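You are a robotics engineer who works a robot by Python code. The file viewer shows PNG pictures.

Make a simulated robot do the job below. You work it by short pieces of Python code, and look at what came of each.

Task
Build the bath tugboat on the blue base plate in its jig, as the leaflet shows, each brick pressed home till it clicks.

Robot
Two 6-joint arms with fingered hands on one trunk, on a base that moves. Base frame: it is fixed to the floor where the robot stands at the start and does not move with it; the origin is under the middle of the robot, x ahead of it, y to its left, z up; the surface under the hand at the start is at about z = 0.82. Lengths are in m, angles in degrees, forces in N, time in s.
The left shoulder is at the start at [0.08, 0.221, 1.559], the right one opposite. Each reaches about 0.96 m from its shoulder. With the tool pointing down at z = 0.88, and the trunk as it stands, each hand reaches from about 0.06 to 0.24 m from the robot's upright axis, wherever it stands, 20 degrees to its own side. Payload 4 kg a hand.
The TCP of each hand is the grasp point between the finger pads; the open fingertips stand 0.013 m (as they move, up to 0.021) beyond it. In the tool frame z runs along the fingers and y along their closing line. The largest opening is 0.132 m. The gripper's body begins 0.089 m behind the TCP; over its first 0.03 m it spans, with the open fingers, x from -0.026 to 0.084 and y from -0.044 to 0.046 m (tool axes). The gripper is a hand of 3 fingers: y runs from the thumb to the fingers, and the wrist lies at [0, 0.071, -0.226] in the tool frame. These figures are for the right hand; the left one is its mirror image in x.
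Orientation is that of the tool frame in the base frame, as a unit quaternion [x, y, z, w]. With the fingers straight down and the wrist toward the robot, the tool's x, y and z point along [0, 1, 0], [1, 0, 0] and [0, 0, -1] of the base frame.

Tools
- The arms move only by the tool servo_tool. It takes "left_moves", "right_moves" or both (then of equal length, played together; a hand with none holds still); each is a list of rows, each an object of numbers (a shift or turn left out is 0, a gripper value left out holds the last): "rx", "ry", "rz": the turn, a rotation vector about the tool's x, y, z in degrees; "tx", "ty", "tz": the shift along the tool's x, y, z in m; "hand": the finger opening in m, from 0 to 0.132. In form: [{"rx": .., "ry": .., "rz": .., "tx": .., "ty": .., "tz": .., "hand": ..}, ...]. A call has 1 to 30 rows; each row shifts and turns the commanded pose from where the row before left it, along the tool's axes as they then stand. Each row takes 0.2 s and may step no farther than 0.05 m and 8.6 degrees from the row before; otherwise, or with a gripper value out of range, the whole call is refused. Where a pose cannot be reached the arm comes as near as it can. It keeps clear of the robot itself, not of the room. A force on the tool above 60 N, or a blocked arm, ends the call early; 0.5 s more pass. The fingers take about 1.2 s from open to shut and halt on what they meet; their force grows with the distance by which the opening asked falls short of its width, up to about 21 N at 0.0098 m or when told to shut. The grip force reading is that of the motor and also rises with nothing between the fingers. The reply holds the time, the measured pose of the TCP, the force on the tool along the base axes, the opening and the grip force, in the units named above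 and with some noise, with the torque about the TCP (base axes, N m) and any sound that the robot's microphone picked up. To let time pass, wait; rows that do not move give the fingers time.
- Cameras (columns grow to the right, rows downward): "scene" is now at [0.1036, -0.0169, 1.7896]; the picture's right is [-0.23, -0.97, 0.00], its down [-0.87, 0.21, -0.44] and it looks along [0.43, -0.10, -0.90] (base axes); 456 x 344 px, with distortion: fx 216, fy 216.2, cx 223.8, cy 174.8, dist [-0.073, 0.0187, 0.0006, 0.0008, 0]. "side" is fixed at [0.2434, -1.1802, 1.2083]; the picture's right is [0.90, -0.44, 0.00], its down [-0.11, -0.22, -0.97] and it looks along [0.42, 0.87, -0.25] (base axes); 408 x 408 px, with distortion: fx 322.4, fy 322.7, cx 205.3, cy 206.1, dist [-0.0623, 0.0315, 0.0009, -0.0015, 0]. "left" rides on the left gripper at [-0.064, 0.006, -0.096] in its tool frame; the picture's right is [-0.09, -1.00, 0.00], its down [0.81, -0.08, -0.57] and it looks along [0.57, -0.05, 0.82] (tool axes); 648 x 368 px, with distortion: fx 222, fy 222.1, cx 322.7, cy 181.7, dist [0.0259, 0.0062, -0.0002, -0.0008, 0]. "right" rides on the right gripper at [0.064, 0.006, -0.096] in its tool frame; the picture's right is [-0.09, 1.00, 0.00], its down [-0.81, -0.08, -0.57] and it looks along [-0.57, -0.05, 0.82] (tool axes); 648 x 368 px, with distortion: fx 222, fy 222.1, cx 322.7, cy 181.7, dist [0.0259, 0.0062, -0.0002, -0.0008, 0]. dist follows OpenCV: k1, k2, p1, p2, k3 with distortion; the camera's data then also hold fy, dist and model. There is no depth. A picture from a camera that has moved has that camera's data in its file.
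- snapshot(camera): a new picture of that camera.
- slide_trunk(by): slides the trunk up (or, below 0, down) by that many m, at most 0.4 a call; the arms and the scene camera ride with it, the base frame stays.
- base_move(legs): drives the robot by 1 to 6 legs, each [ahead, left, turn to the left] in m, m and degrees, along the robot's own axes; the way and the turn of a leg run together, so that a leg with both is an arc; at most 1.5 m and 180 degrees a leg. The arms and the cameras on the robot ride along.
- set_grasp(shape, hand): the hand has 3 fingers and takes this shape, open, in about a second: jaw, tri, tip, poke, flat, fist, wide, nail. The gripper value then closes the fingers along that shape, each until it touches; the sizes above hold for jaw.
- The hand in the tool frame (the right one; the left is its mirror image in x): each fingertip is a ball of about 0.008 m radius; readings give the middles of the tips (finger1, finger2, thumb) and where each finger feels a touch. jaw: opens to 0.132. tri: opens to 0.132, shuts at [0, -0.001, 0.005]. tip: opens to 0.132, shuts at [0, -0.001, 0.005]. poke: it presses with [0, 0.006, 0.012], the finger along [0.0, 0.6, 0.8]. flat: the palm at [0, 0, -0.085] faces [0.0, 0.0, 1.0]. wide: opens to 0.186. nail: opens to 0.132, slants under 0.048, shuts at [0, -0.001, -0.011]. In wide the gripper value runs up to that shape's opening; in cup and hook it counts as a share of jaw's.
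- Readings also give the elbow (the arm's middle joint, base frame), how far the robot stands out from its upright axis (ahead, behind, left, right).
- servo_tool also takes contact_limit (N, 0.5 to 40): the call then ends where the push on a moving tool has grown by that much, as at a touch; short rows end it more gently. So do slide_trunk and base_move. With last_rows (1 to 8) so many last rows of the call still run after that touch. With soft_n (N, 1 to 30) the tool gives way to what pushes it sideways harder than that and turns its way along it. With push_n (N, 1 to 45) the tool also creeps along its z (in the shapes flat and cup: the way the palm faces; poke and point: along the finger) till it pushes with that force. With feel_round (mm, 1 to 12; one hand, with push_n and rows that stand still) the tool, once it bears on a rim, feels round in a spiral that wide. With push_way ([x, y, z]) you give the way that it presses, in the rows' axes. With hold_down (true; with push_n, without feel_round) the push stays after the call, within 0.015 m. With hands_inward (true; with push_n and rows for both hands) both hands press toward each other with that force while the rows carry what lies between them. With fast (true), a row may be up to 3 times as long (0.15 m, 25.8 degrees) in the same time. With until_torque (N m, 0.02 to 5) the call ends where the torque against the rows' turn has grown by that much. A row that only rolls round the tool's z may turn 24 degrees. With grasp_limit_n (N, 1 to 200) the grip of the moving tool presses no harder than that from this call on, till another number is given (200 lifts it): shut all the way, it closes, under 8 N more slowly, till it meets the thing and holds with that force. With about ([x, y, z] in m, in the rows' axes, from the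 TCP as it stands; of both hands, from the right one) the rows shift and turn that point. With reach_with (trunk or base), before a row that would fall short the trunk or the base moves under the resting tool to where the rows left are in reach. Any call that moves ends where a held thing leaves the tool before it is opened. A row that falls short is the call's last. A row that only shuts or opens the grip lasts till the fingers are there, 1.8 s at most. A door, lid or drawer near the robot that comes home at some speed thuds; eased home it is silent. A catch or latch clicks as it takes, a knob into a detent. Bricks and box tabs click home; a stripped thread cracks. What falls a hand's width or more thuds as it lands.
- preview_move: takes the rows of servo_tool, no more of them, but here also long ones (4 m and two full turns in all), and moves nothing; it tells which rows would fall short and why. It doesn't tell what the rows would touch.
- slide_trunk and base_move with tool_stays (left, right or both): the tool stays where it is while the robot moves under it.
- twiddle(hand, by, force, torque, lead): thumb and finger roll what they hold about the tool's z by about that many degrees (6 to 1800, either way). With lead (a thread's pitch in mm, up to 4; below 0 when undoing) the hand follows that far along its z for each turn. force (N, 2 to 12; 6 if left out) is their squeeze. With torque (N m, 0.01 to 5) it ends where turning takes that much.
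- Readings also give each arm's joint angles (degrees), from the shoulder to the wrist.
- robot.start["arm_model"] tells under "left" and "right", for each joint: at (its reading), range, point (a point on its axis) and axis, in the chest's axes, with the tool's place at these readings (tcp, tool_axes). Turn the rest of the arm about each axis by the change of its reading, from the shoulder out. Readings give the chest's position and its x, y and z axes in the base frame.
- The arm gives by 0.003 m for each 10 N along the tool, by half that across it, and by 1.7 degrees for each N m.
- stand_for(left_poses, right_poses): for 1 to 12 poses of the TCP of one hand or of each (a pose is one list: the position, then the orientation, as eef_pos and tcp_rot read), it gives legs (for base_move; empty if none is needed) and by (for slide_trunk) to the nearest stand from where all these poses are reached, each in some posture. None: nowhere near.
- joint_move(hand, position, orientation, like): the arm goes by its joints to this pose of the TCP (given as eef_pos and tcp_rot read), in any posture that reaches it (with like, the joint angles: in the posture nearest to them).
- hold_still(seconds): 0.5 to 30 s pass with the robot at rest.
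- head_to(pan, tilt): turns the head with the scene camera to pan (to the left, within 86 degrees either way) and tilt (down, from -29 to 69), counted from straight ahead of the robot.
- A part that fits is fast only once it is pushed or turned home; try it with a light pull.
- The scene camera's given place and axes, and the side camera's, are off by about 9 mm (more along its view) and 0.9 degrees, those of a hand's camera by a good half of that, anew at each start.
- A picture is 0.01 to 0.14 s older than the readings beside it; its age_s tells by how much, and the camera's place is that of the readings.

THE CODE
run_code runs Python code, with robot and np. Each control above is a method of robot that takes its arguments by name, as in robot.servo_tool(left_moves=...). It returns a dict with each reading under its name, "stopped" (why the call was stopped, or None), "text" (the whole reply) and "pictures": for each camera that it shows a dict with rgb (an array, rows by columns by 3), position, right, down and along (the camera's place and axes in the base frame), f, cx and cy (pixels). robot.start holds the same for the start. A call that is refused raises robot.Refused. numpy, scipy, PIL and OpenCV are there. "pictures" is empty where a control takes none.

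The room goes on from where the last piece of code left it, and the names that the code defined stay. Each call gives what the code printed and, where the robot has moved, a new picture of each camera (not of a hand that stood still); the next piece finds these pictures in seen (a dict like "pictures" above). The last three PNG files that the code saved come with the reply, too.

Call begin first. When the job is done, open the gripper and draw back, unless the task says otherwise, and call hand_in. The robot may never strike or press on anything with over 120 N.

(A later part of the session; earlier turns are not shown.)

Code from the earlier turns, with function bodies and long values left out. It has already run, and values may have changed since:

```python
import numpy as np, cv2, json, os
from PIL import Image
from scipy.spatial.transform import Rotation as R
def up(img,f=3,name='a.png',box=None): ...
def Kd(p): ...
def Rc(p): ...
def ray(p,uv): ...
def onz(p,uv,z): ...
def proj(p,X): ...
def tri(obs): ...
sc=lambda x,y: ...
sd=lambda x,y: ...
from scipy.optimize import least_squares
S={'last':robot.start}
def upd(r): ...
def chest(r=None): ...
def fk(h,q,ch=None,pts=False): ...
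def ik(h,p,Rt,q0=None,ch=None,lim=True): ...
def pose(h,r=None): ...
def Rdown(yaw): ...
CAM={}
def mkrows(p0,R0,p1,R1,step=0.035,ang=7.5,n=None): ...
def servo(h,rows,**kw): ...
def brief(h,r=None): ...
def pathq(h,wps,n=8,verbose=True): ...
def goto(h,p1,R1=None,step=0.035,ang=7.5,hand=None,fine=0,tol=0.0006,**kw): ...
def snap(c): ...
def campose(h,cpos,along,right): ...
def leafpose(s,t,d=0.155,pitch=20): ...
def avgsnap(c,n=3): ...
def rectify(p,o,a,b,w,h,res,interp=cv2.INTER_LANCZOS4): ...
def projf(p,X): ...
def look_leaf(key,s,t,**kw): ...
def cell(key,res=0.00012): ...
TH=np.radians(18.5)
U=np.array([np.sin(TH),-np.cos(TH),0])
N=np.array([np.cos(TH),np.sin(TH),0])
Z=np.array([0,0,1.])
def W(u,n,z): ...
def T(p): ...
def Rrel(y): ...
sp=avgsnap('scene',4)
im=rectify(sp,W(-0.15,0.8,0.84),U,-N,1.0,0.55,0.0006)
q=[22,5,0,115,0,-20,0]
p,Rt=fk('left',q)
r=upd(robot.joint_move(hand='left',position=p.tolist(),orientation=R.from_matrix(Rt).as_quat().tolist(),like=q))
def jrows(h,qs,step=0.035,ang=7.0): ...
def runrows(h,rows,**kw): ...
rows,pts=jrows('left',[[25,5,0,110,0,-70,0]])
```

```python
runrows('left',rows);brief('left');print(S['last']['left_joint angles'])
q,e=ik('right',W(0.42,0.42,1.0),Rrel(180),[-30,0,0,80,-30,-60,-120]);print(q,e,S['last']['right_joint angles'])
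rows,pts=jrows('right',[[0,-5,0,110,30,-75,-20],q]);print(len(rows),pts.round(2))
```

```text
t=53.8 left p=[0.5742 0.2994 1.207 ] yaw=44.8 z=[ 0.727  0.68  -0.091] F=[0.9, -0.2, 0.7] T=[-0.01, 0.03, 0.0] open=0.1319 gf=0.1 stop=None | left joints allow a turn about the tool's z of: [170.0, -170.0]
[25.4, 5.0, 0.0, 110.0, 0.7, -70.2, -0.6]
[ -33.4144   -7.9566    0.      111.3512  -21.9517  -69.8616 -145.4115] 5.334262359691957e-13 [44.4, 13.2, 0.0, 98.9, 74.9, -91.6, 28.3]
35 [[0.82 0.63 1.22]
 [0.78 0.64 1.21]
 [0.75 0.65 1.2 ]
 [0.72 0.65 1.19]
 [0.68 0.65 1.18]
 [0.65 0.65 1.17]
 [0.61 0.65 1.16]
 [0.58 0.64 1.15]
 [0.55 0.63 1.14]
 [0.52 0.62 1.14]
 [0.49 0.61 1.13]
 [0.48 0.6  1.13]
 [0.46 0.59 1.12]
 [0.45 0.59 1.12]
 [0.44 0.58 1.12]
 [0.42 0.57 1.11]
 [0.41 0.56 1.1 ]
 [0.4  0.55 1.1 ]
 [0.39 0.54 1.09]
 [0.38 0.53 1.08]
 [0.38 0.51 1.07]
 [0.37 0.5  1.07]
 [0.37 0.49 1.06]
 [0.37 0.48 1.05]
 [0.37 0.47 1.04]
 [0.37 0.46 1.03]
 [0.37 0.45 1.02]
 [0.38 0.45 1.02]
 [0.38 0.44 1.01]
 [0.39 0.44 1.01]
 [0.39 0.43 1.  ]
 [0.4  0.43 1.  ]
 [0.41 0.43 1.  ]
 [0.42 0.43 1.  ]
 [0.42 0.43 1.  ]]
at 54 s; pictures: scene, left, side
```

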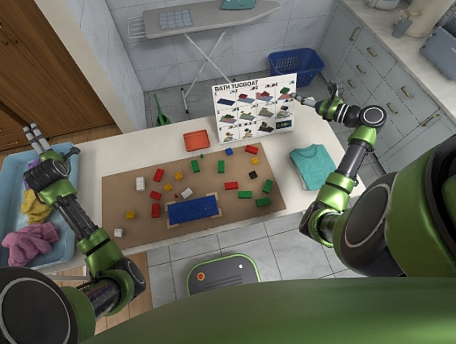

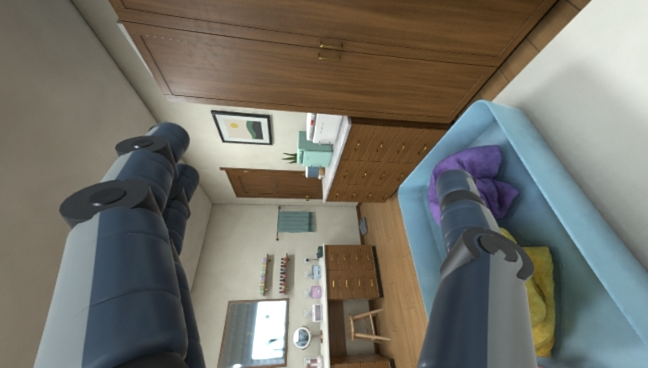

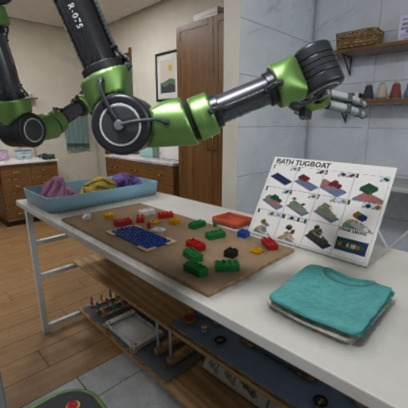

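```python
runrows('right',rows);goto('right',W(0.40,0.42,0.93),Rrel(180),fine=2);brief('right');print(S['last']['right_joint angles'])
ims=[]
for sh in ['jaw','tri','tip','nail']:
    r=upd(robot.set_grasp(shape=sh,hand='right'));print(sh,r['right_opening'],r['right_fingertips'])
    for o in [0.064,0.045,0.032,0.016,0.0]:
        r=servo('right',[{'hand':o},{}]);print('  ',o,r['right_opening'],r['right_fingertips'],r['right_grip_force'])
        if o in (0.032,0.0): ims.append(snap('right')['rgb'][:,120:560])
Image.fromarray(np.vstack([np.hstack(ims[0::2]),np.hstack(ims[1::2])])).save('a.png')
r=upd(robot.set_grasp(shape='poke',hand='right'));print(r['right_opening'],r['right_fingertips'])
Image.fromarray(snap('right')['rgb']).save('b.png')
r=upd(robot.set_grasp(shape='jaw',hand='right'))
```

```text
t=65.2 right p=[ 0.5257 -0.246   0.93  ] yaw=-161.8 z=[ 0.006 -0.005 -1.   ] F=[-0.5, -0.1, 0.0] T=[0.03, -0.01, 0.03] open=0.1321 gf=0.1 stop=None | right joints allow a turn about the tool's z of: [90.0, -20.0]
[-36.8, -7.1, 0.0, 99.2, -26.5, -60.9, -136.8]
jaw 0.1321 [[0.0117, 0.0736, 0.0057], [-0.0121, 0.0739, 0.0051], [-0.0002, -0.075, 0.0038]]
   0.064 0.0633 [[0.0122, 0.04, 0.0053], [-0.0121, 0.0401, 0.0045], [0.0, -0.041, 0.0036]] 0.1
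   0.045 0.0432 [[0.0117, 0.0302, 0.0054], [-0.0125, 0.0299, 0.0058], [-0.0004, -0.0306, 0.0038]] 0.2
   0.032 0.0309 [[0.0123, 0.0244, 0.0045], [-0.0123, 0.024, 0.0051], [0.0004, -0.0242, 0.0044]] 0.0
   0.016 0.0157 [[0.0115, 0.0152, 0.0046], [-0.0119, 0.0156, 0.005], [0.0001, -0.0166, 0.0047]] 0.0
   0.0 0.0004 [[0.0117, 0.0028, 0.004], [-0.0119, 0.0031, 0.004], [-0.0003, -0.0013, 0.0013]] 20.8
tri 0.1305 [[0.0118, 0.0672, 0.007], [-0.0114, 0.0676, 0.0071], [-0.0009, -0.0669, 0.0069]]
   0.064 0.0636 [[0.0122, 0.0406, 0.0044], [-0.0114, 0.0395, 0.0059], [0.0, -0.0408, 0.0037]] 0.0
   0.045 0.0444 [[0.012, 0.0306, 0.0045], [-0.0116, 0.0305, 0.0062], [0.0002, -0.0314, 0.0051]] 0.1
   0.032 0.0311 [[0.0119, 0.0221, 0.0049], [-0.0126, 0.0219, 0.0047], [-0.0002, -0.024, 0.0034]] 0.1
   0.016 0.0167 [[0.0113, 0.0166, 0.005], [-0.0122, 0.016, 0.005], [0.0002, -0.0156, 0.004]] 0.0
   0.0 0.0 [[0.0115, 0.002, 0.0035], [-0.0119, 0.0023, 0.0032], [-0.0001, -0.0018, 0.001]] 21.0
tip 0.1314 [[0.0117, 0.0703, 0.0069], [-0.0126, 0.0714, 0.0067], [-0.0001, -0.0676, 0.0067]]
   0.064 0.0639 [[0.0123, 0.0394, 0.0048], [-0.0123, 0.0401, 0.0047], [0.0003, -0.0408, 0.0038]] 0.0
   0.045 0.0455 [[0.0116, 0.0298, 0.0042], [-0.0121, 0.0304, 0.0051], [0.0007, -0.0308, 0.0047]] 0.0
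   0.032 0.0327 [[0.0118, 0.0239, 0.0044], [-0.0127, 0.0246, 0.0048], [-0.0003, -0.0228, 0.0042]] 0.1
   0.016 0.0168 [[0.012, 0.0154, 0.0052], [-0.0115, 0.0161, 0.0049], [-0.0002, -0.0166, 0.0036]] 0.1
   0.0 0.0001 [[0.0126, 0.002, 0.0036], [-0.0118, 0.0019, 0.0033], [-0.0008, -0.0015, 0.0011]] 21.4
nail 0.1304 [[0.0124, 0.0661, 0.0085], [-0.0119, 0.0663, 0.009], [-0.0001, -0.0666, 0.0069]]
   0.064 0.0641 [[0.012, 0.0403, -0.0006], [-0.0123, 0.0406, 0.0004], [0.0, -0.0408, -0.0004]] 0.1
   0.045 0.0442 [[0.0133, 0.0297, -0.0098], [-0.0117, 0.0299, -0.0097], [0.0001, -0.0306, -0.0119]] 0.0
   0.032 0.0314 [[0.0123, 0.0232, -0.0109], [-0.0118, 0.0234, -0.011], [-0.0003, -0.0232, -0.0129]] 0.0
   0.016 0.0152 [[0.0118, 0.0152, -0.0113], [-0.0123, 0.0154, -0.0115], [0.0002, -0.0165, -0.0115]] 0.0
   0.0 0.0 [[0.012, 0.0021, -0.0143], [-0.0123, 0.0017, -0.0141], [0.0001, -0.0021, -0.0161]] 20.8
0.0 [[0.0117, 0.0146, -0.02], [-0.0122, 0.0139, -0.019], [-0.0003, 0.0261, -0.0116]]
at 99 s; pictures: scene, right, side, a.png, b.png
```

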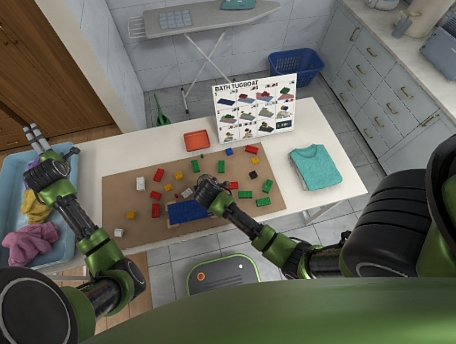

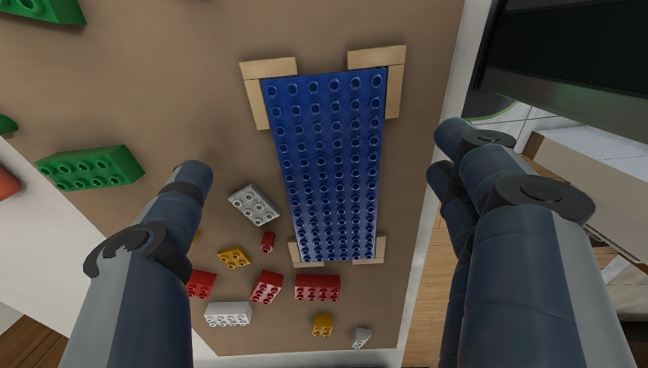

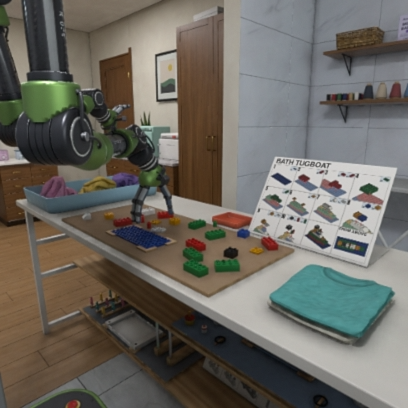

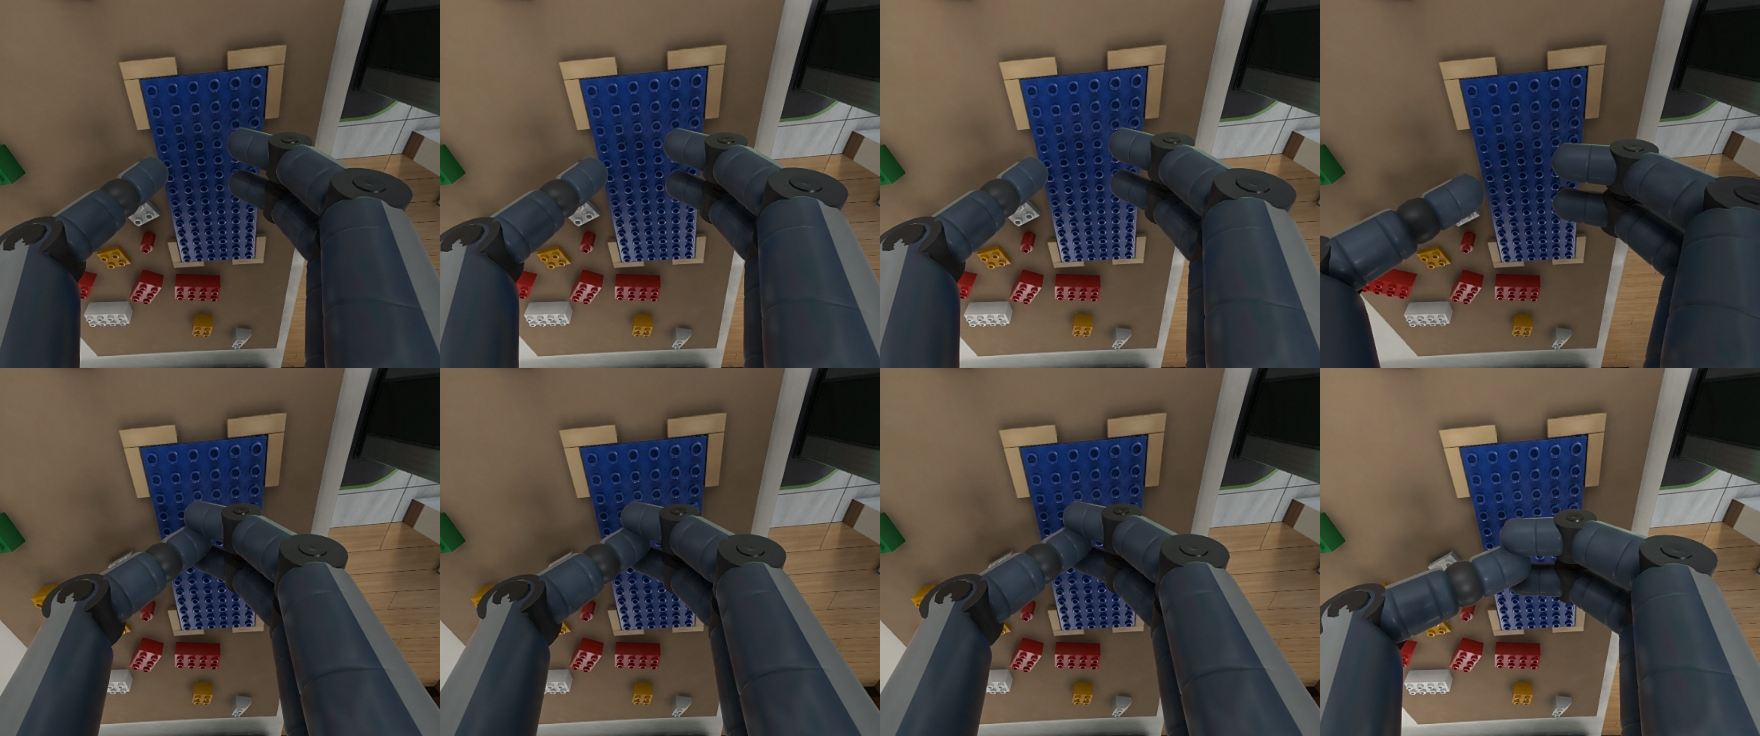

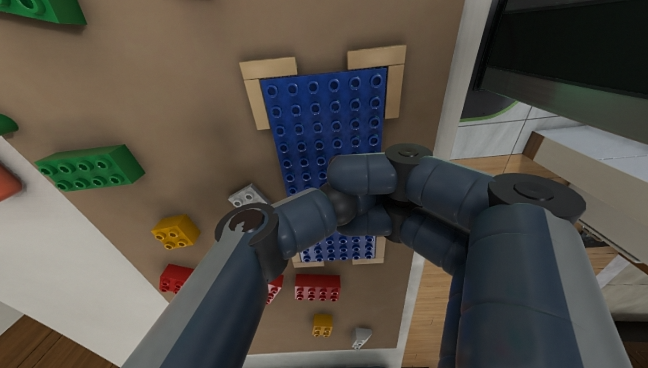

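```python
r=servo('right',[{'hand':0.132},{},{}]);print(r['right_fingertips'],r['right_opening'])
def shot(h='right',n=2,wait=0.5):
    if wait: upd(robot.hold_still(seconds=wait))
    c=avgsnap(h,n)
    C=Rc(c);Rt=C@CAM[h][1].T
    c['tp']=np.array(S['last'][h+'_eef_pos']);c['tR']=Rt;c['tq']=pose(h)[1];c['q']=S['last'][h+'_joint angles'];c['open']=S['last'][h+'_opening'];c['tips']=S['last'][h+'_fingertips']
    return c
CAL=[]
for (u,n,z,y) in [(0.36,0.42,0.875,180),(0.33,0.42,0.875,150),(0.32,0.42,0.875,120),(0.32,0.42,0.875,90),(0.31,0.42,0.875,60)]:
    goto('right',W(u,n,z),Rrel(y));c=shot();CAL.append(c);brief('right');print(c['q'],c['tR'].T@(c['position']-c['tp']),np.degrees(R.from_matrix(c['tR'].T@c['tq']).as_rotvec()))
up(CAL[0]['rgb'],4,'a.png',(170,0,520,300))
up(CAL[3]['rgb'],3,'b.png',(40,0,620,300))
```

```text
[[0.0126, 0.0741, 0.0046], [-0.012, 0.0723, 0.0051], [0.0003, -0.0752, 0.0054]] 0.1316
t=101.1 right p=[ 0.511  -0.2084  0.875 ] yaw=-161.6 z=[ 0.002  0.003 -1.   ] F=[-0.8, 0.1, 0.2] T=[-0.01, 0.01, -0.02] open=0.1316 gf=0.1 stop=None | left_mean force: [-0.22, -0.33, -0.19] | right_mean force: [-0.05, -0.11, -0.63]
[-41.9, -2.1, 0.0, 84.7, -31.8, -54.9, -125.9] [ 0.0638  0.0064 -0.0962] [ 0.0849 -0.069   0.0319]
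t=103.0 right p=[ 0.5033 -0.1802  0.8743] yaw=168.6 z=[-0.003 -0.003 -1.   ] F=[-0.5, -0.3, -0.3] T=[0.02, -0.01, -0.01] open=0.1316 gf=0.1 stop=None | left_mean force: [-0.08, -0.28, -0.44] | right_mean force: [-0.09, -0.34, -0.09]
[-47.5, 6.6, 0.0, 74.7, -40.5, -75.3, -94.2] [ 0.0633  0.0051 -0.0981] [-0.1661 -0.0336  0.2188]
t=105.1 right p=[ 0.5005 -0.1706  0.8753] yaw=138.5 z=[-0.001 -0.003 -1.   ] F=[-0.4, -0.1, -0.6] T=[0.01, -0.01, 0.02] open=0.1316 gf=0.0 stop=None | left_mean force: [-0.21, -0.15, 0.24] | right_mean force: [-0.18, -0.03, 0.32]
[-48.1, 14.1, 0.0, 64.8, -37.8, -92.7, -69.2] [ 0.0637  0.0062 -0.0961] [-0.0009  0.1576  0.0501]
t=107.1 right p=[ 0.5014 -0.1696  0.8746] yaw=108.3 z=[ 0.  0. -1.] F=[0.0, -0.1, 0.2] T=[0.01, 0.0, -0.01] open=0.1316 gf=0.0 stop=None | left_mean force: [-0.14, -0.05, 0.48] | right_mean force: [-0.08, 0.55, -0.2]
[-45.9, 20.2, 0.0, 56.0, -27.7, -105.2, -44.5] [ 0.0652  0.0053 -0.0966] [-0.1222  0.0493  0.1902]
t=108.9 right p=[ 0.4955 -0.162   0.8753] yaw=78.9 z=[ 0.004  0.002 -1.   ] F=[0.6, 0.6, -1.0] T=[0.01, -0.03, 0.03] open=0.1316 gf=0.1 stop=None | left_mean force: [0.1, 0.02, -0.18] | right_mean force: [0.17, 0.18, -0.32]
[-43.3, 25.1, 0.0, 48.4, -11.9, -111.4, -17.7] [ 0.0637  0.0065 -0.0963] [0.1777 0.0327 0.1187]
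at 109 s; pictures: scene, right, side, a.png, b.png
```

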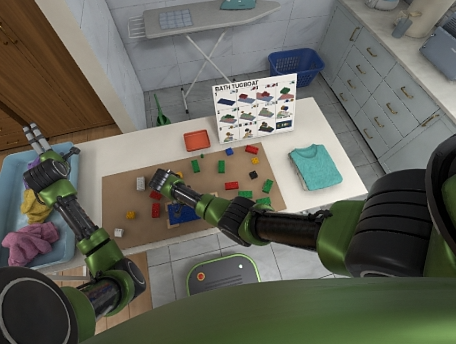

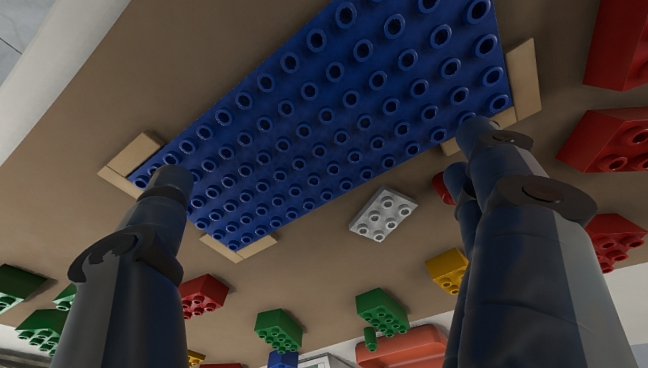

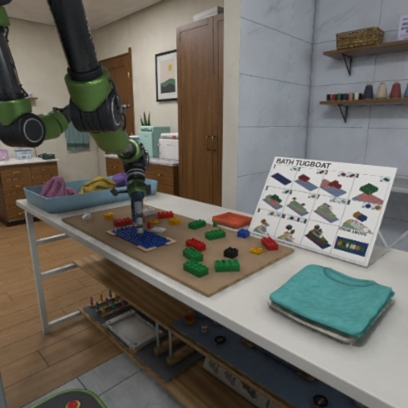

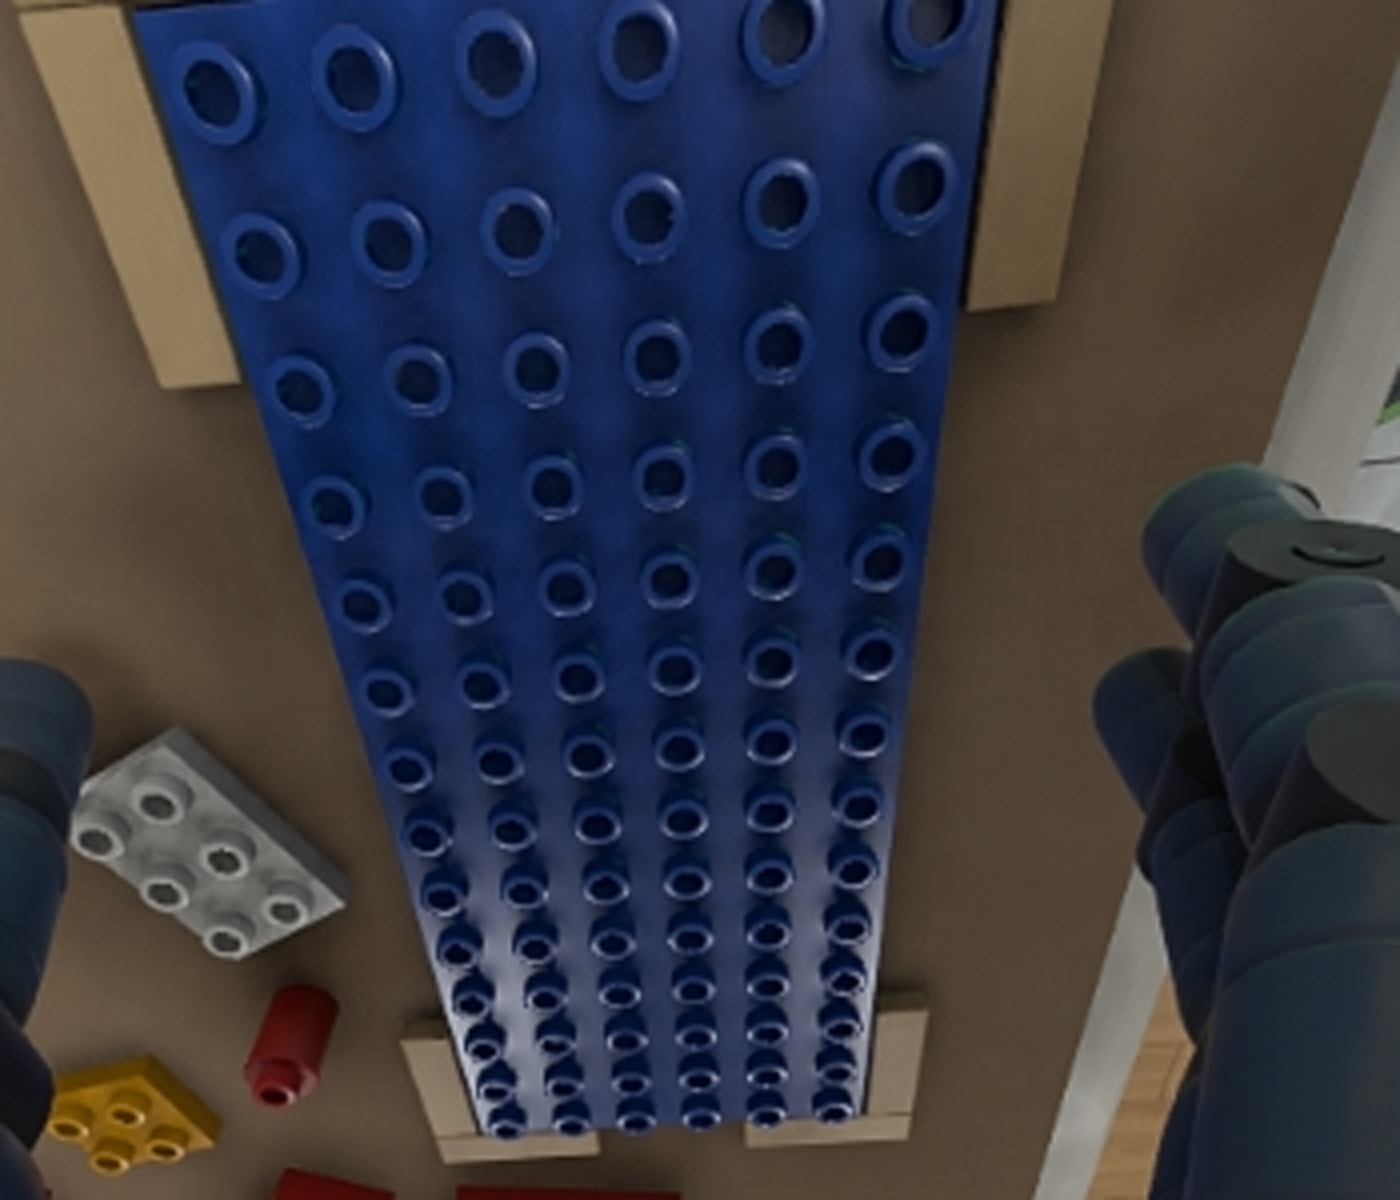

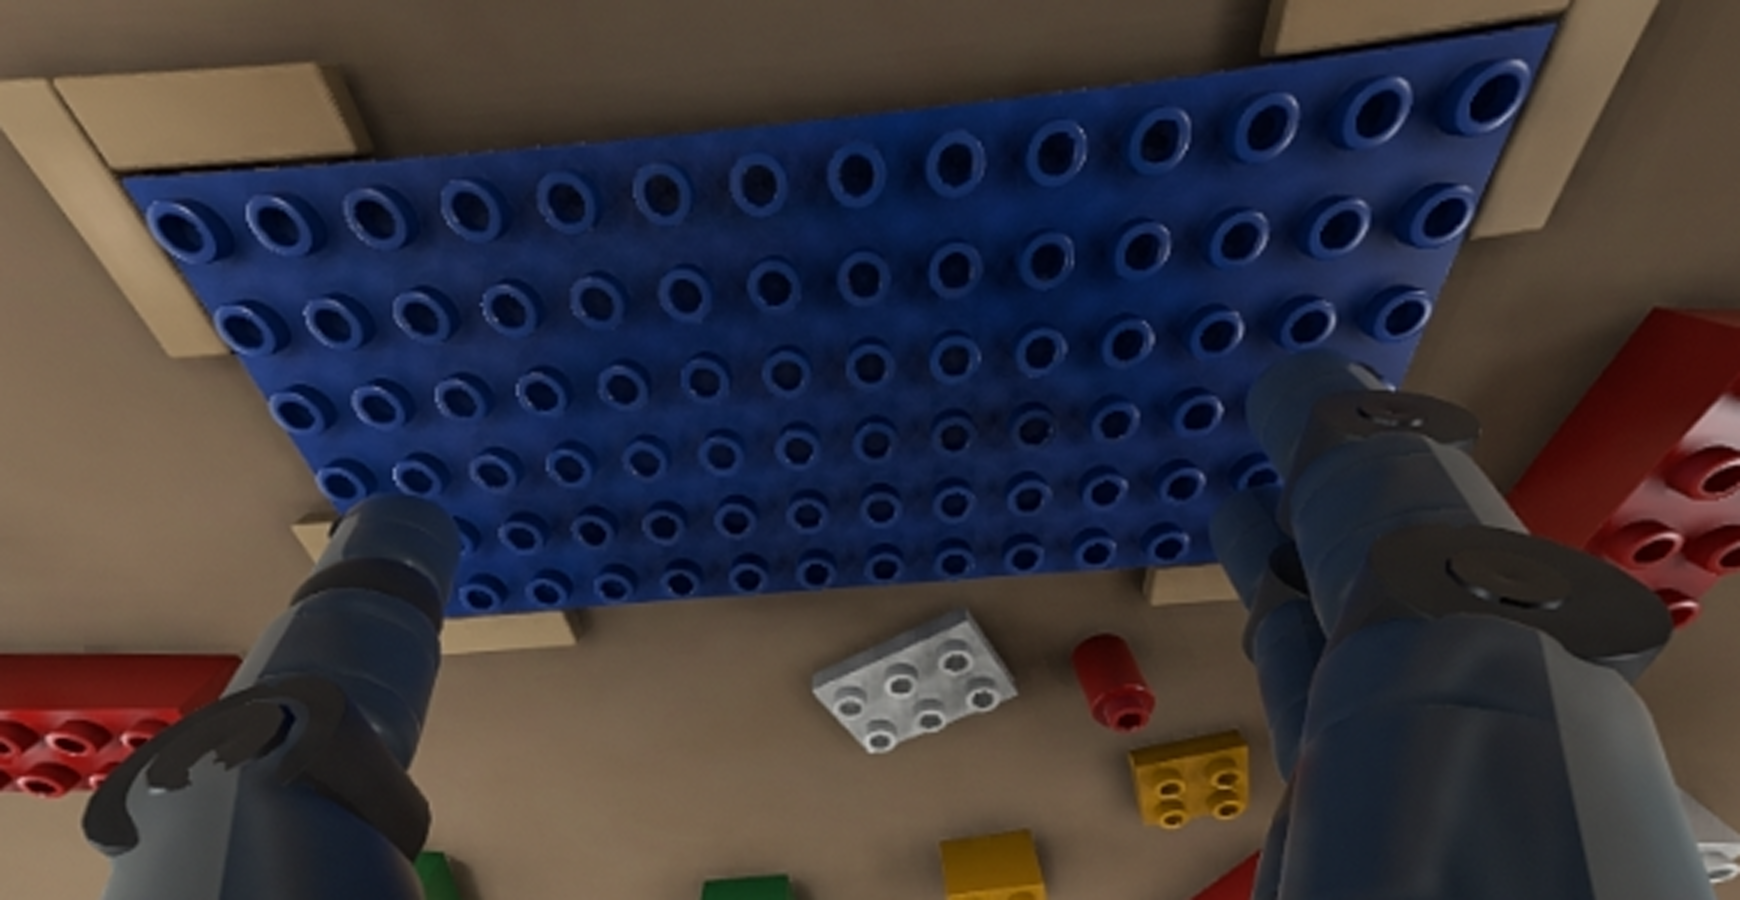

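```python
r=robot.snapshot(camera='right');print(r['text']);c=r['pictures']['right'];print(c['position'],c['along'])
r=robot.snapshot(camera='right');print(r['right_eef_pos']);c=r['pictures']['right'];print(c['position'],c['along'])
ims=[rectify(c,W(0.19,0.49,0.835),U,-N,0.27,0.14,0.0003) for c in CAL[:4]]
Image.fromarray(np.vstack([np.hstack(ims[:2]),np.hstack(ims[2:])])).save('a.png')
```

```text
taken
[ 0.4337 -0.1439  0.9714] [ 0.5548 -0.1597 -0.8165]
Traceback (most recent call last):
  File "code21", line 3, in <module>
    r=robot.snapshot(camera='right');print(r['right_eef_pos']);c=r['pictures']['right'];print(c['position'],c['along'])
                                           ~^^^^^^^^^^^^^^^^^
KeyError: 'right_eef_pos'
at 109 s; pictures: none, as the robot has not moved
```

```python
print(CAL[-1]['position'],CAL[-1]['along'])
ims=[rectify(c,W(0.19,0.49,0.835),U,-N,0.27,0.14,0.0003) for c in CAL[:4]]
Image.fromarray(np.vstack([np.hstack(ims[:2]),np.hstack(ims[2:])])).save('a.png')
```

```text
[ 0.4337 -0.1439  0.9714] [ 0.5548 -0.1597 -0.8165]
at 109 s; pictures: a.png
```

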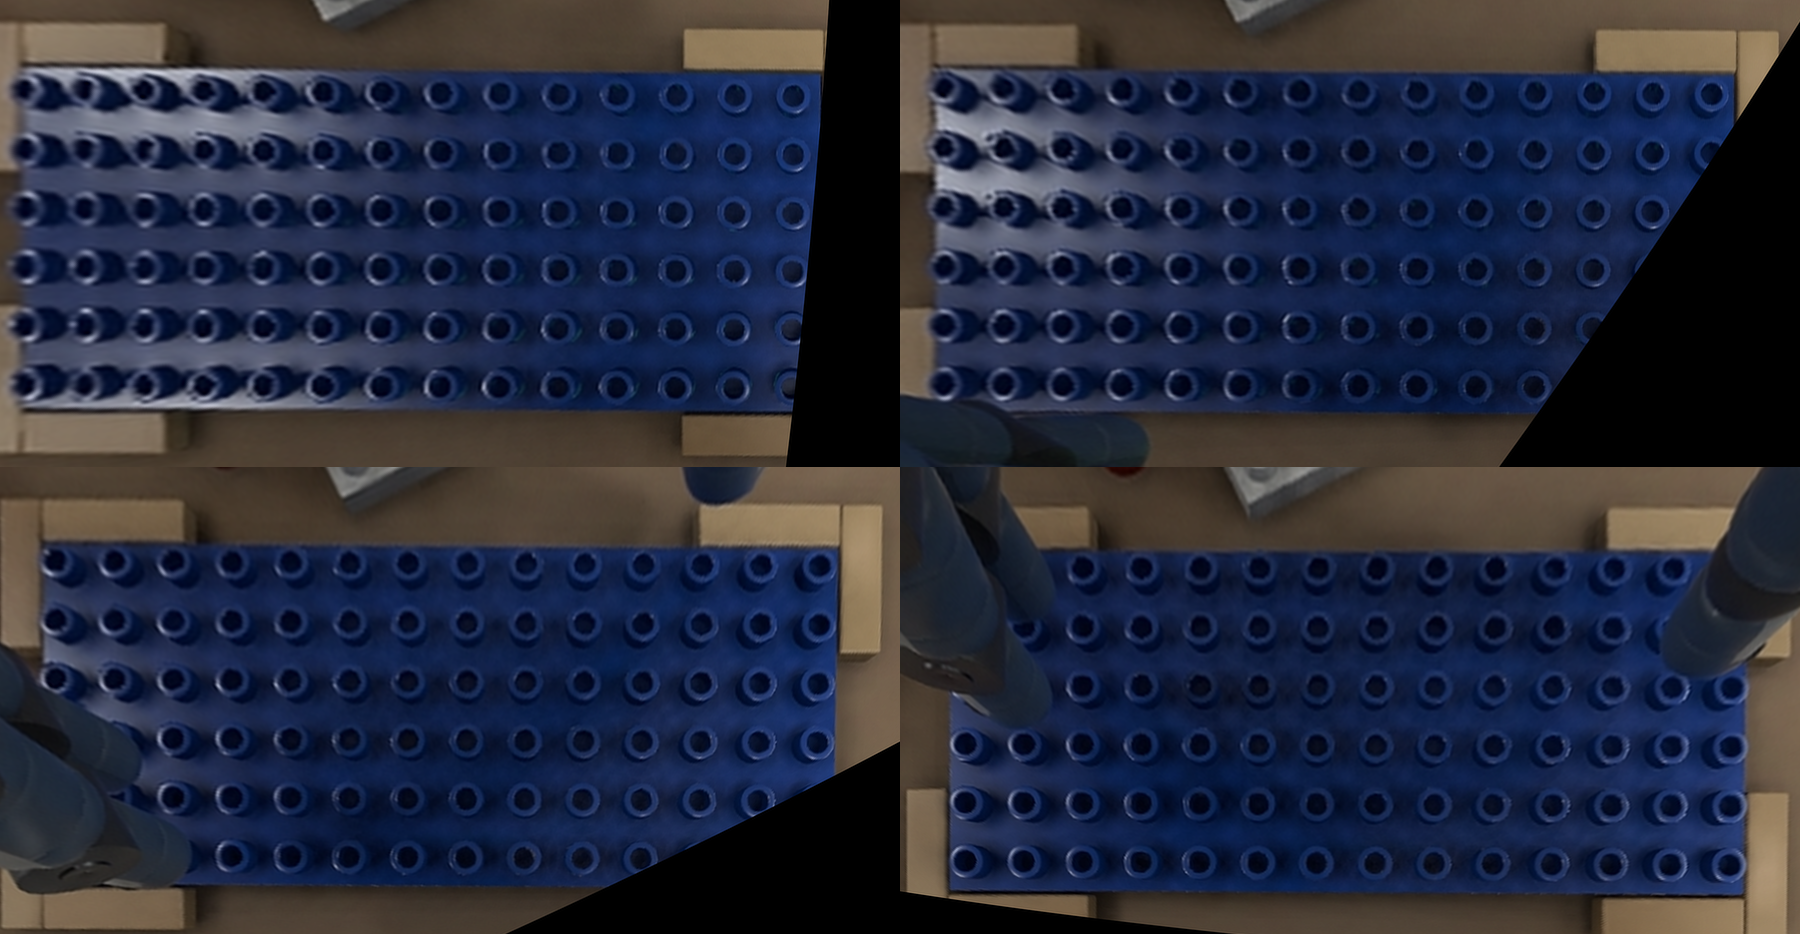

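```python
def ringtpl(res,ri=0.0030,ro=0.0046,ext=0.0052):
    n=int(np.ceil(ext/res));g=np.arange(-n,n+1)*res;rr=np.hypot(*np.meshgrid(g,g))
    s=0.0003
    t=1/(1+np.exp(-(rr-ri)/s))*(1-0.5/(1+np.exp(-(rr-ro)/s)))
    m=(rr<=ext).astype(np.float32)
    return t.astype(np.float32),m,n
def camview(c,Rcw,pos):
    d=dict(c);d['position']=np.array(pos);d['right'],d['down'],d['along']=Rcw[:,0],Rcw[:,1],Rcw[:,2];return d
def find_stud(c,X,ax,ay,search=0.003,res=0.0002,chan=None,tpl=None):
    t,m,n=tpl or ringtpl(res);k=int(search/res);Hh=n+k
    g=np.arange(-Hh,Hh+1)*res;gx,gy=np.meshgrid(g,g)
    uv=projf(c,(X+gx[...,None]*ax+gy[...,None]*ay).reshape(-1,3)).reshape(gx.shape+(2,)).astype(np.float32)
    if uv.min()<1 or uv[...,0].max()>646 or uv[...,1].max()>366: return None
    im=c['rgb'].astype(np.float32);im=im[...,chan] if chan is not None else im.max(2)
    pa=cv2.remap(np.log(im+10),uv[...,0],uv[...,1],cv2.INTER_CUBIC)
    sc=cv2.matchTemplate(pa,t,cv2.TM_CCOEFF_NORMED,mask=m);sc=np.nan_to_num(sc)
    iy,ix=np.unravel_index(sc.argmax(),sc.shape)
    if iy in(0,2*k) or ix in (0,2*k): return None
    f=lambda a,b,c:0.5*(a-c)/(a-2*b+c-1e-12)
    dx=(ix-k+f(*sc[iy,ix-1:ix+2]))*res;dy=(iy-k+f(*sc[iy-1:iy+2,ix]))*res
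    return projf(c,X+dx*ax+dy*ay)[0],sc[iy,ix],(dx,dy)
PITCH=0.016
GRID=np.array([[(i-6.5)*PITCH,(j-2.5)*PITCH,0] for i in range(14) for j in range(6)])
EX,EY,EZ=np.eye(3)
def pnp(c,X,uv,Rcw=None,pos=None):
    K,d=Kd(c)
    if Rcw is None:
        ok,rv,tv=cv2.solvePnP(np.array(X,float),np.array(uv,float),K,d,flags=cv2.SOLVEPNP_IPPE);Rcw=cv2.Rodrigues(rv)[0].T;pos=-Rcw@tv.ravel()
    def f(x):
        v=camview(c,R.from_rotvec(x[:3]).as_matrix()@Rcw,pos+x[3:]);return (projf(v,X)-uv).ravel()
    s=least_squares(f,np.zeros(6),loss='soft_l1',f_scale=0.3,x_scale=[1,1,1,.1,.1,.1])
    return R.from_rotvec(s.x[:3]).as_matrix()@Rcw,pos+s.x[3:],s.fun.reshape(-1,2)
TPL=ringtpl(0.0002)
def fit_plate(c,Rcw,pos,grid=GRID,searches=(0.005,0.002,0.0012),minsc=0.6,maxang=52):
    for se in searches:
        v=camview(c,Rcw,pos);X=[];uv=[]
        for g in grid:
            d=pos-g
            if np.degrees(np.arccos(d[2]/np.linalg.norm(d)))>maxang: continue
            o=find_stud(v,g,EX,EY,se,chan=2,tpl=TPL)
            if o and o[1]>minsc: X.append(g);uv.append(o[0])
        X=np.array(X);uv=np.array(uv)
        if len(X)<6: return None
        Rcw,pos,e=pnp(c,X,uv,Rcw,pos);ok=np.linalg.norm(e,axis=1)<1.0
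        Rcw,pos,e=pnp(c,X[ok],uv[ok],Rcw,pos)
    return dict(R=Rcw,pos=pos,X=X[ok],uv=uv[ok],rms=np.sqrt((e**2).mean()))
def gij(i,j): return GRID[i*6+j]
# hand-picked seed for CAL[0]
c=CAL[0]
pix=lambda x,y:(170+(x+.5)/4-.5,(y+.5)/4-.5)
Rcw,pos,e=pnp(c,np.array([gij(13,5),gij(12,0),gij(0,5),gij(0,0),gij(8,5),gij(8,0)]),np.array([pix(212,93),pix(917,186),pix(506,1127),pix(835,1113),pix(382,695),pix(867,739)]));print(e,pos)
f0=fit_plate(c,Rcw,pos);print(len(f0['X']),f0['rms'],f0['pos'])
Rwp=Rc(c)@f0['R'].T;pwp=c['position']-Rwp@f0['pos'];print(T(pwp),Rwp)
for c in CAL:
    c['fit']=fit_plate(c,Rwp.T@Rc(c),Rwp.T@(c['position']-pwp),searches=(0.007,0.003,0.0012));f=c['fit']
    Rw=Rc(c)@f['R'].T;print(len(f['X']),f['rms'],f['pos'],T(c['position']-Rw@f['pos']),np.degrees(R.from_matrix(Rw@np.array([U,N,Z])).as_rotvec()))
```

```text
[[ -0.6501   0.0522]
 [  0.0001   0.4655]
 [  0.0177   0.0843]
 [ -0.3461   0.1573]
 [  0.4406  -0.6522]
 [  1.4971 -20.5525]] [ 0.0999 -0.0062  0.1238]
59 0.0890162447272267 [ 0.0997 -0.0041  0.1239]
[0.3236 0.4174 0.8476] [[ 0.3107  0.9505 -0.0049]
 [-0.9505  0.3107 -0.0057]
 [-0.0039  0.0064  1.    ]]
59 0.08903182970405872 [ 0.0997 -0.0041  0.1239] [0.3236 0.4174 0.8476] [ 0.3259 -0.2809 -0.3987]
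65 0.08332157266883128 [ 0.0577 -0.0295  0.125 ] [0.3247 0.4151 0.848 ] [ 0.3114 -0.3073 -0.2896]
71 0.09411182636444737 [ 0.0239 -0.0483  0.1246] [0.3235 0.4119 0.8473] [ 0.1878 -0.5681 -0.3899]
Traceback (most recent call last):
  File "code23", line 57, in <module>
    Rw=Rc(c)@f['R'].T;print(len(f['X']),f['rms'],f['pos'],T(c['position']-Rw@f['pos']),np.degrees(R.from_matrix(Rw@np.array([U,N,Z])).as_rotvec()))
             ~^^^^^
TypeError: 'NoneType' object is not subscriptable
at 109 s; pictures: none, as the robot has not moved
```

```python
def tilt(Rt,rx=0,ry=0): return Rt@R.from_rotvec(np.radians([rx,ry,0])).as_matrix()
views=[(0.32,0.41,0.90,90,0,20),(0.28,0.43,0.92,110,-20,0),(0.33,0.41,0.92,120,20,10),(0.36,0.44,0.89,130,0,25),(0.30,0.42,0.93,150,0,0),(0.26,0.42,0.88,180,0,0),(0.30,0.42,0.88,180,0,0),(0.33,0.42,0.88,180,0,25),(0.33,0.42,0.92,180,-20,10),(0.33,0.42,0.92,180,20,10),(0.32,0.42,0.88,200,0,0),(0.32,0.40,0.93,180,0,-15),(0.32,0.44,0.90,180,0,0),(0.38,0.42,0.88,180,0,0)]
for (u,n,z,y,rx,ry) in views:
    Rt=tilt(Rrel(y),rx,ry)
    w=pathq('right',[(W(u,n,z),Rt)],n=4,verbose=False)
    if w>2: print('skip',u,n,z,y,w);continue
    r=goto('right',W(u,n,z),Rt)
    if r['stopped']:break
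    c=shot();c['cmd']=(W(u,n,z),Rt);CAL.append(c)
def fitseq(c,Rwp,pwp,CE=None):
    best=None
    for du in [0,0.006,-0.006]:
        for dn in [0,0.006,-0.006]:
            f=fit_plate(c,Rwp.T@Rc(c),Rwp.T@(c['position']-pwp)+[du,dn,0],searches=(0.005,0.002,0.0012))
            if f and (best is None or len(f['X'])>len(best['X'])): best=f
            if best and len(best['X'])>30 and best['rms']<0.15: return best
    return best
for c in CAL:
    y=np.degrees(np.arctan2(c['tR'][1,1],c['tR'][0,1]))-18.5
    off=W(0,-0.006*np.sin(np.radians(y))**2,0)
    c['fit']=f=fitseq(c,Rwp,pwp+off)
    if f is None: print('none');continue
    Rw=Rc(c)@f['R'].T;print(round(y),len(f['X']),round(f['rms'],3),f['pos'],T(c['position']-Rw@f['pos']),np.degrees(R.from_matrix(Rw@np.array([U,N,Z])).as_rotvec()))
```

```text
-180 59 0.089 [ 0.0997 -0.0041  0.1239] [0.3236 0.4174 0.8476] [ 0.3259 -0.2809 -0.3987]
150 65 0.083 [ 0.0577 -0.0295  0.125 ] [0.3247 0.4151 0.848 ] [ 0.3114 -0.3073 -0.2896]
120 71 0.094 [ 0.0239 -0.0483  0.1246] [0.3235 0.4119 0.8473] [ 0.1881 -0.5681 -0.3898]
90 76 0.081 [-0.0076 -0.0525  0.1237] [0.3231 0.4097 0.8478] [-0.213  -0.5297 -0.3791]
60 68 0.089 [-0.0448 -0.0432  0.124 ] [0.32   0.4094 0.848 ] [-0.2498 -0.4836 -0.4296]
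90 79 0.077 [-0.0082 -0.0271  0.163 ] [0.3223 0.4122 0.8494] [-0.1296 -0.4743 -0.3717]
110 67 0.087 [ 0.0036 -0.0326  0.1674] [0.3257 0.4121 0.8468] [ 0.0431 -0.6541 -0.4613]
122 73 0.07 [-0.0022 -0.0609  0.1695] [0.3224 0.4125 0.8499] [ 0.0753 -0.396  -0.2587]
130 63 0.14 [0.0444 0.0104 0.1547] [0.3225 0.415  0.8487] [ 0.2    -0.2852 -0.3303]
150 61 0.066 [ 0.0257 -0.0318  0.1786] [0.3236 0.415  0.8472] [ 0.4068 -0.4336 -0.4124]
-180 42 0.069 [ 0.0003 -0.0022  0.1294] [0.325  0.4178 0.8472] [ 0.4195 -0.2667 -0.3948]
-180 59 0.078 [ 0.0416 -0.0037  0.1288] [0.3242 0.4161 0.8476] [ 0.5048 -0.0781 -0.3836]
-180 78 0.109 [ 0.0256 -0.0034  0.1456] [0.3222 0.418  0.8485] [ 0.2904  0.0788 -0.3056]
-182 78 0.095 [0.0543 0.0322 0.1744] [0.3229 0.419  0.8471] [ 0.4955 -0.178  -0.5319]
-178 74 0.068 [ 0.0526 -0.035   0.1693] [0.3213 0.4166 0.8497] [ 0.4047 -0.1595 -0.2315]
-160 64 0.105 [0.059  0.018  0.1314] [0.3217 0.4185 0.8493] [ 0.4961  0.1055 -0.385 ]
-180 60 0.077 [ 0.0826 -0.0228  0.1605] [0.3245 0.4174 0.8475] [ 0.4421 -0.2637 -0.5097]
-180 65 0.085 [0.0586 0.0165 0.1471] [0.3232 0.4185 0.8478] [ 0.4538 -0.1966 -0.3737]
-180 58 0.079 [ 0.1221 -0.0014  0.1301] [0.3245 0.4176 0.8476] [ 0.3603 -0.2587 -0.418 ]
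at 136 s; pictures: scene, right, side
```

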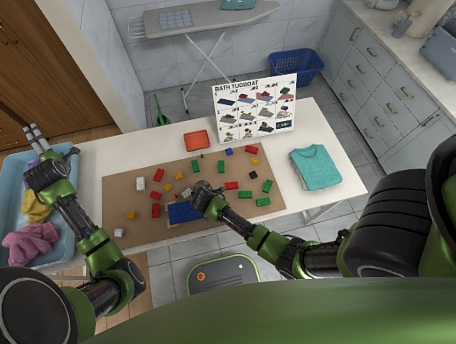

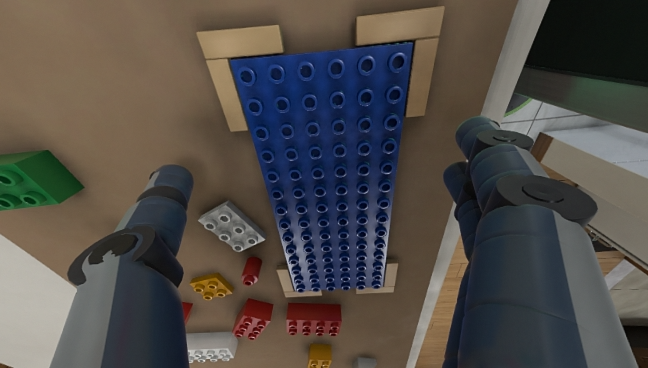

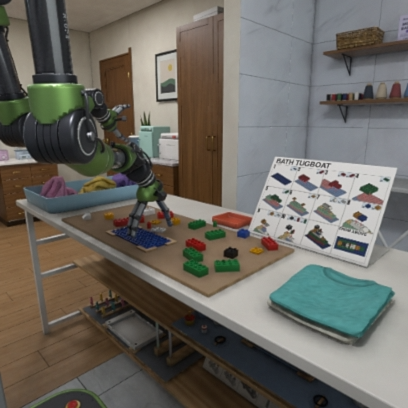

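```python
CAMN=(np.array([0.064,0.006,-0.096]),CAM['right'][1])
def src(c,mode):
    if mode=='eef': return c['tp'],c['tq']
    if mode=='cam': return c['position']-c['tR']@CAMN[0],c['tR']
    a,b=src(c,'eef'),src(c,'cam')
    return (a[0]+b[0])/2,a[1]@R.from_rotvec(R.from_matrix(a[1].T@b[1]).as_rotvec()/2).as_matrix()
def handeye(cs,mode,scale=False):
    def un(x):
        return CAMN[0]+x[:3],R.from_rotvec(x[3:6]).as_matrix()@CAMN[1],W(0.324,0.415,0.847)+x[6:9],R.from_rotvec(x[9:12]).as_matrix()@np.array([U,N,Z]).T,1+x[12]*scale
    def f(x):
        tc,Rtc,pp,Rp,s=un(x);o=[]
        for c in cs:
            p,Rt=src(c,mode);Rv=Rp@c['fit']['R']@Rtc.T;pv=pp+Rp@c['fit']['pos']*s-Rv@tc
            o.append(np.r_[T(p-pv)*1000,np.degrees(R.from_matrix(Rt@Rv.T).as_rotvec())*5])
        return np.array(o).ravel()
    s=least_squares(f,np.zeros(13),x_scale=0.01)
    J=s.jac[:,:12+scale];cov=np.linalg.inv(J.T@J)*(s.fun**2).mean()
    return un(s.x),s.fun.reshape(-1,6),np.sqrt(np.diag(cov))
for mode in ['eef','cam','avg']:
    for sc_ in [False,True]:
        (tc,Rtc,pp,Rp,s),e,sd_=handeye(CAL,mode,sc_)
        print(mode,sc_,tc,np.degrees(R.from_matrix(Rtc@CAMN[1].T).as_rotvec()),T(pp),np.degrees(R.from_matrix(Rp@np.array([U,N,Z])).as_rotvec()),round(s,4),'rms',e.std(0).round(2),'sd',(sd_[:3]*1000).round(2))
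(tc,Rtc,pp,Rp,s),e,sd_=handeye(CAL,'eef');print(e.round(2))
(tc,Rtc,pp,Rp,s),e,sd_=handeye(CAL,'cam');print(e.round(2))
```

```text
eef False [ 0.0589  0.009  -0.0918] [-0.2717  0.3273  0.1278] [0.3189 0.4141 0.8426] [-0.0497 -0.0587 -0.6197] 1.0 rms [0.48 0.64 0.69 0.38 0.54 0.29] sd [0.2  0.22 0.52]
eef True [ 0.059   0.009  -0.0919] [-0.2717  0.3273  0.1283] [0.3189 0.4141 0.8425] [-0.0497 -0.0587 -0.6201] 1.0017 rms [0.47 0.64 0.69 0.38 0.54 0.29] sd [0.29 0.23 0.56]
cam False [ 0.0589  0.0088 -0.0921] [-0.2443  0.4033  0.2075] [0.3195 0.4144 0.8435] [-0.03   -0.0727 -0.5966] 1.0 rms [0.63 0.52 0.55 0.33 0.38 0.19] sd [0.18 0.19 0.46]
cam True [ 0.0589  0.0088 -0.0921] [-0.2443  0.4033  0.2077] [0.3195 0.4144 0.8434] [-0.03   -0.0728 -0.5968] 1.001 rms [0.63 0.52 0.54 0.33 0.38 0.19] sd [0.26 0.2  0.49]
avg False [ 0.0589  0.0089 -0.0919] [-0.258   0.3653  0.1677] [0.3192 0.4143 0.8431] [-0.0398 -0.0657 -0.6082] 1.0 rms [0.32 0.33 0.37 0.25 0.42 0.17] sd [0.12 0.14 0.32]
avg True [ 0.0589  0.0089 -0.092 ] [-0.258   0.3653  0.1681] [0.3192 0.4142 0.843 ] [-0.0399 -0.0658 -0.6085] 1.0013 rms [0.32 0.33 0.36 0.25 0.42 0.17] sd [0.18 0.14 0.34]
[[ 0.37  0.31  0.01  0.35 -0.64  0.31]
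 [ 0.5  -0.91 -1.31  0.79  1.17 -0.09]
 [-0.22 -0.32  0.05  0.26  0.07  0.26]
 [ 0.04  1.24  0.09  0.44  0.06 -0.39]
 [ 0.59  0.15  0.41 -0.2  -0.44 -0.27]
 [-0.32  0.31 -0.2   0.18  0.71  0.2 ]
 [-0.31 -0.6  -0.66 -0.33 -0.45  0.07]
 [ 0.26 -0.89  1.35 -0.36 -0.02  0.22]
 [ 0.71  0.5   0.13 -0.68  0.36  0.25]
 [-0.47 -0.06  0.1  -0.02 -0.78  0.16]
 [-0.62 -0.56  0.6  -0.44  0.42  0.16]
 [-0.19  0.6  -0.8   0.59  0.35  0.03]
 [-1.04  0.39  0.86  0.15  0.46  0.11]
 [ 0.57 -0.36 -0.18 -0.24 -0.44 -0.43]
 [ 0.21  0.19 -0.91 -0.07  0.38 -0.24]
 [ 0.34  0.81 -0.6  -0.05  0.09  0.07]
 [ 0.5   0.68  0.3   0.03  0.17  0.41]
 [-0.35 -1.21 -0.48  0.24 -0.21 -0.25]
 [-0.59 -0.27  1.23 -0.45 -1.13 -0.74]]
[[-0.24  0.05 -0.43 -0.53 -0.53 -0.05]
 [ 0.03  0.21  0.12 -0.04  0.41  0.49]
 [-0.75 -0.38 -0.48  0.37 -0.23 -0.01]
 [ 0.5  -0.39  0.01 -0.41  0.02  0.05]
 [-0.04  0.12  0.11  0.48 -0.3  -0.19]
 [-0.3   0.12  0.25 -0.4   0.16 -0.27]
 [ 0.46 -0.41  0.31 -0.1  -0.39  0.41]
 [ 0.16  0.24  0.55  0.02  0.11 -0.16]
 [-0.63  0.38 -0.62 -0.23  0.56 -0.12]
 [-0.83 -0.48 -0.47  0.44 -0.21 -0.11]
 [ 1.26  0.04 -0.27 -0.06 -0.47 -0.02]
 [ 0.53 -1.39 -0.05  0.38  0.48  0.02]
 [ 0.73  0.66 -0.84 -0.53  0.73  0.01]
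 [ 0.36 -0.14 -0.26  0.11 -0.24 -0.16]
 [-1.21  0.76  0.34  0.43 -0.   -0.02]
 [-0.57 -0.15  1.47  0.3   0.57  0.02]
 [ 0.22 -0.42  0.82 -0.01 -0.24 -0.26]
 [-0.48  0.93  0.03  0.12 -0.11  0.08]
 [ 0.79  0.25 -0.6  -0.36 -0.44 -0.14]]
at 136 s; pictures: none, as the robot has not moved
```

```python
(TC,RTC,PP,RP,s),e,sd_=handeye(CAL,'avg')
RP=R.from_rotvec([0,0,R.from_matrix(RP).as_rotvec()[2]]).as_matrix();print(TC,T(PP),RP)
def toolof(c):
    if 'vis' in c: return c['vis']
    return src(c,'avg')
def wv(c):
    p,Rt=toolof(c);return camview(c,Rt@RTC,p+Rt@TC)
def tv(c): return camview(c,RTC,TC)
def locate(c,grid=GRID,**kw):
    p,Rt=src(c,'avg');Rcw=RP.T@Rt@RTC;pos=RP.T@(p+Rt@TC-PP)
    f=fit_plate(c,Rcw,pos,grid,searches=(0.003,0.0012),**kw)
    if f is None or len(f['X'])<10: return None
    Rv=RP@f['R']@RTC.T;c['vis']=(PP+RP@f['pos']-Rv@TC,Rv);c['fit']=f;return c['vis']
for c in CAL: locate(c)
VC=[]
for (u,n,z,y,ry) in [(0.50,0.47,0.92,150,0),(0.522,0.48,0.90,120,0),(0.522,0.49,0.90,86,15),(0.522,0.49,0.89,86,0)]:
    Rt=tilt(Rrel(y),0,ry);w=pathq('right',[(W(u,n,z),Rt)],n=4,verbose=False)
    if w>2: print('skip',w);continue
    goto('right',W(u,n,z),Rt);VC.append(shot())
up(VC[-1]['rgb'],5,'a.png',(180,60,480,260))
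Image.fromarray(np.vstack([np.hstack([rectify(wv(c),W(0.47,0.53,zz),U,-N,0.1,0.08,0.00023) for c in VC]) for zz in (0.832,0.851,0.856)])).save('b.png')
```

```text
[ 0.0589  0.0089 -0.0919] [0.3192 0.4143 0.8431] [[ 0.3072  0.9516  0.    ]
 [-0.9516  0.3072 -0.    ]
 [-0.      0.      1.    ]]
at 144 s; pictures: scene, right, side, a.png, b.png
```

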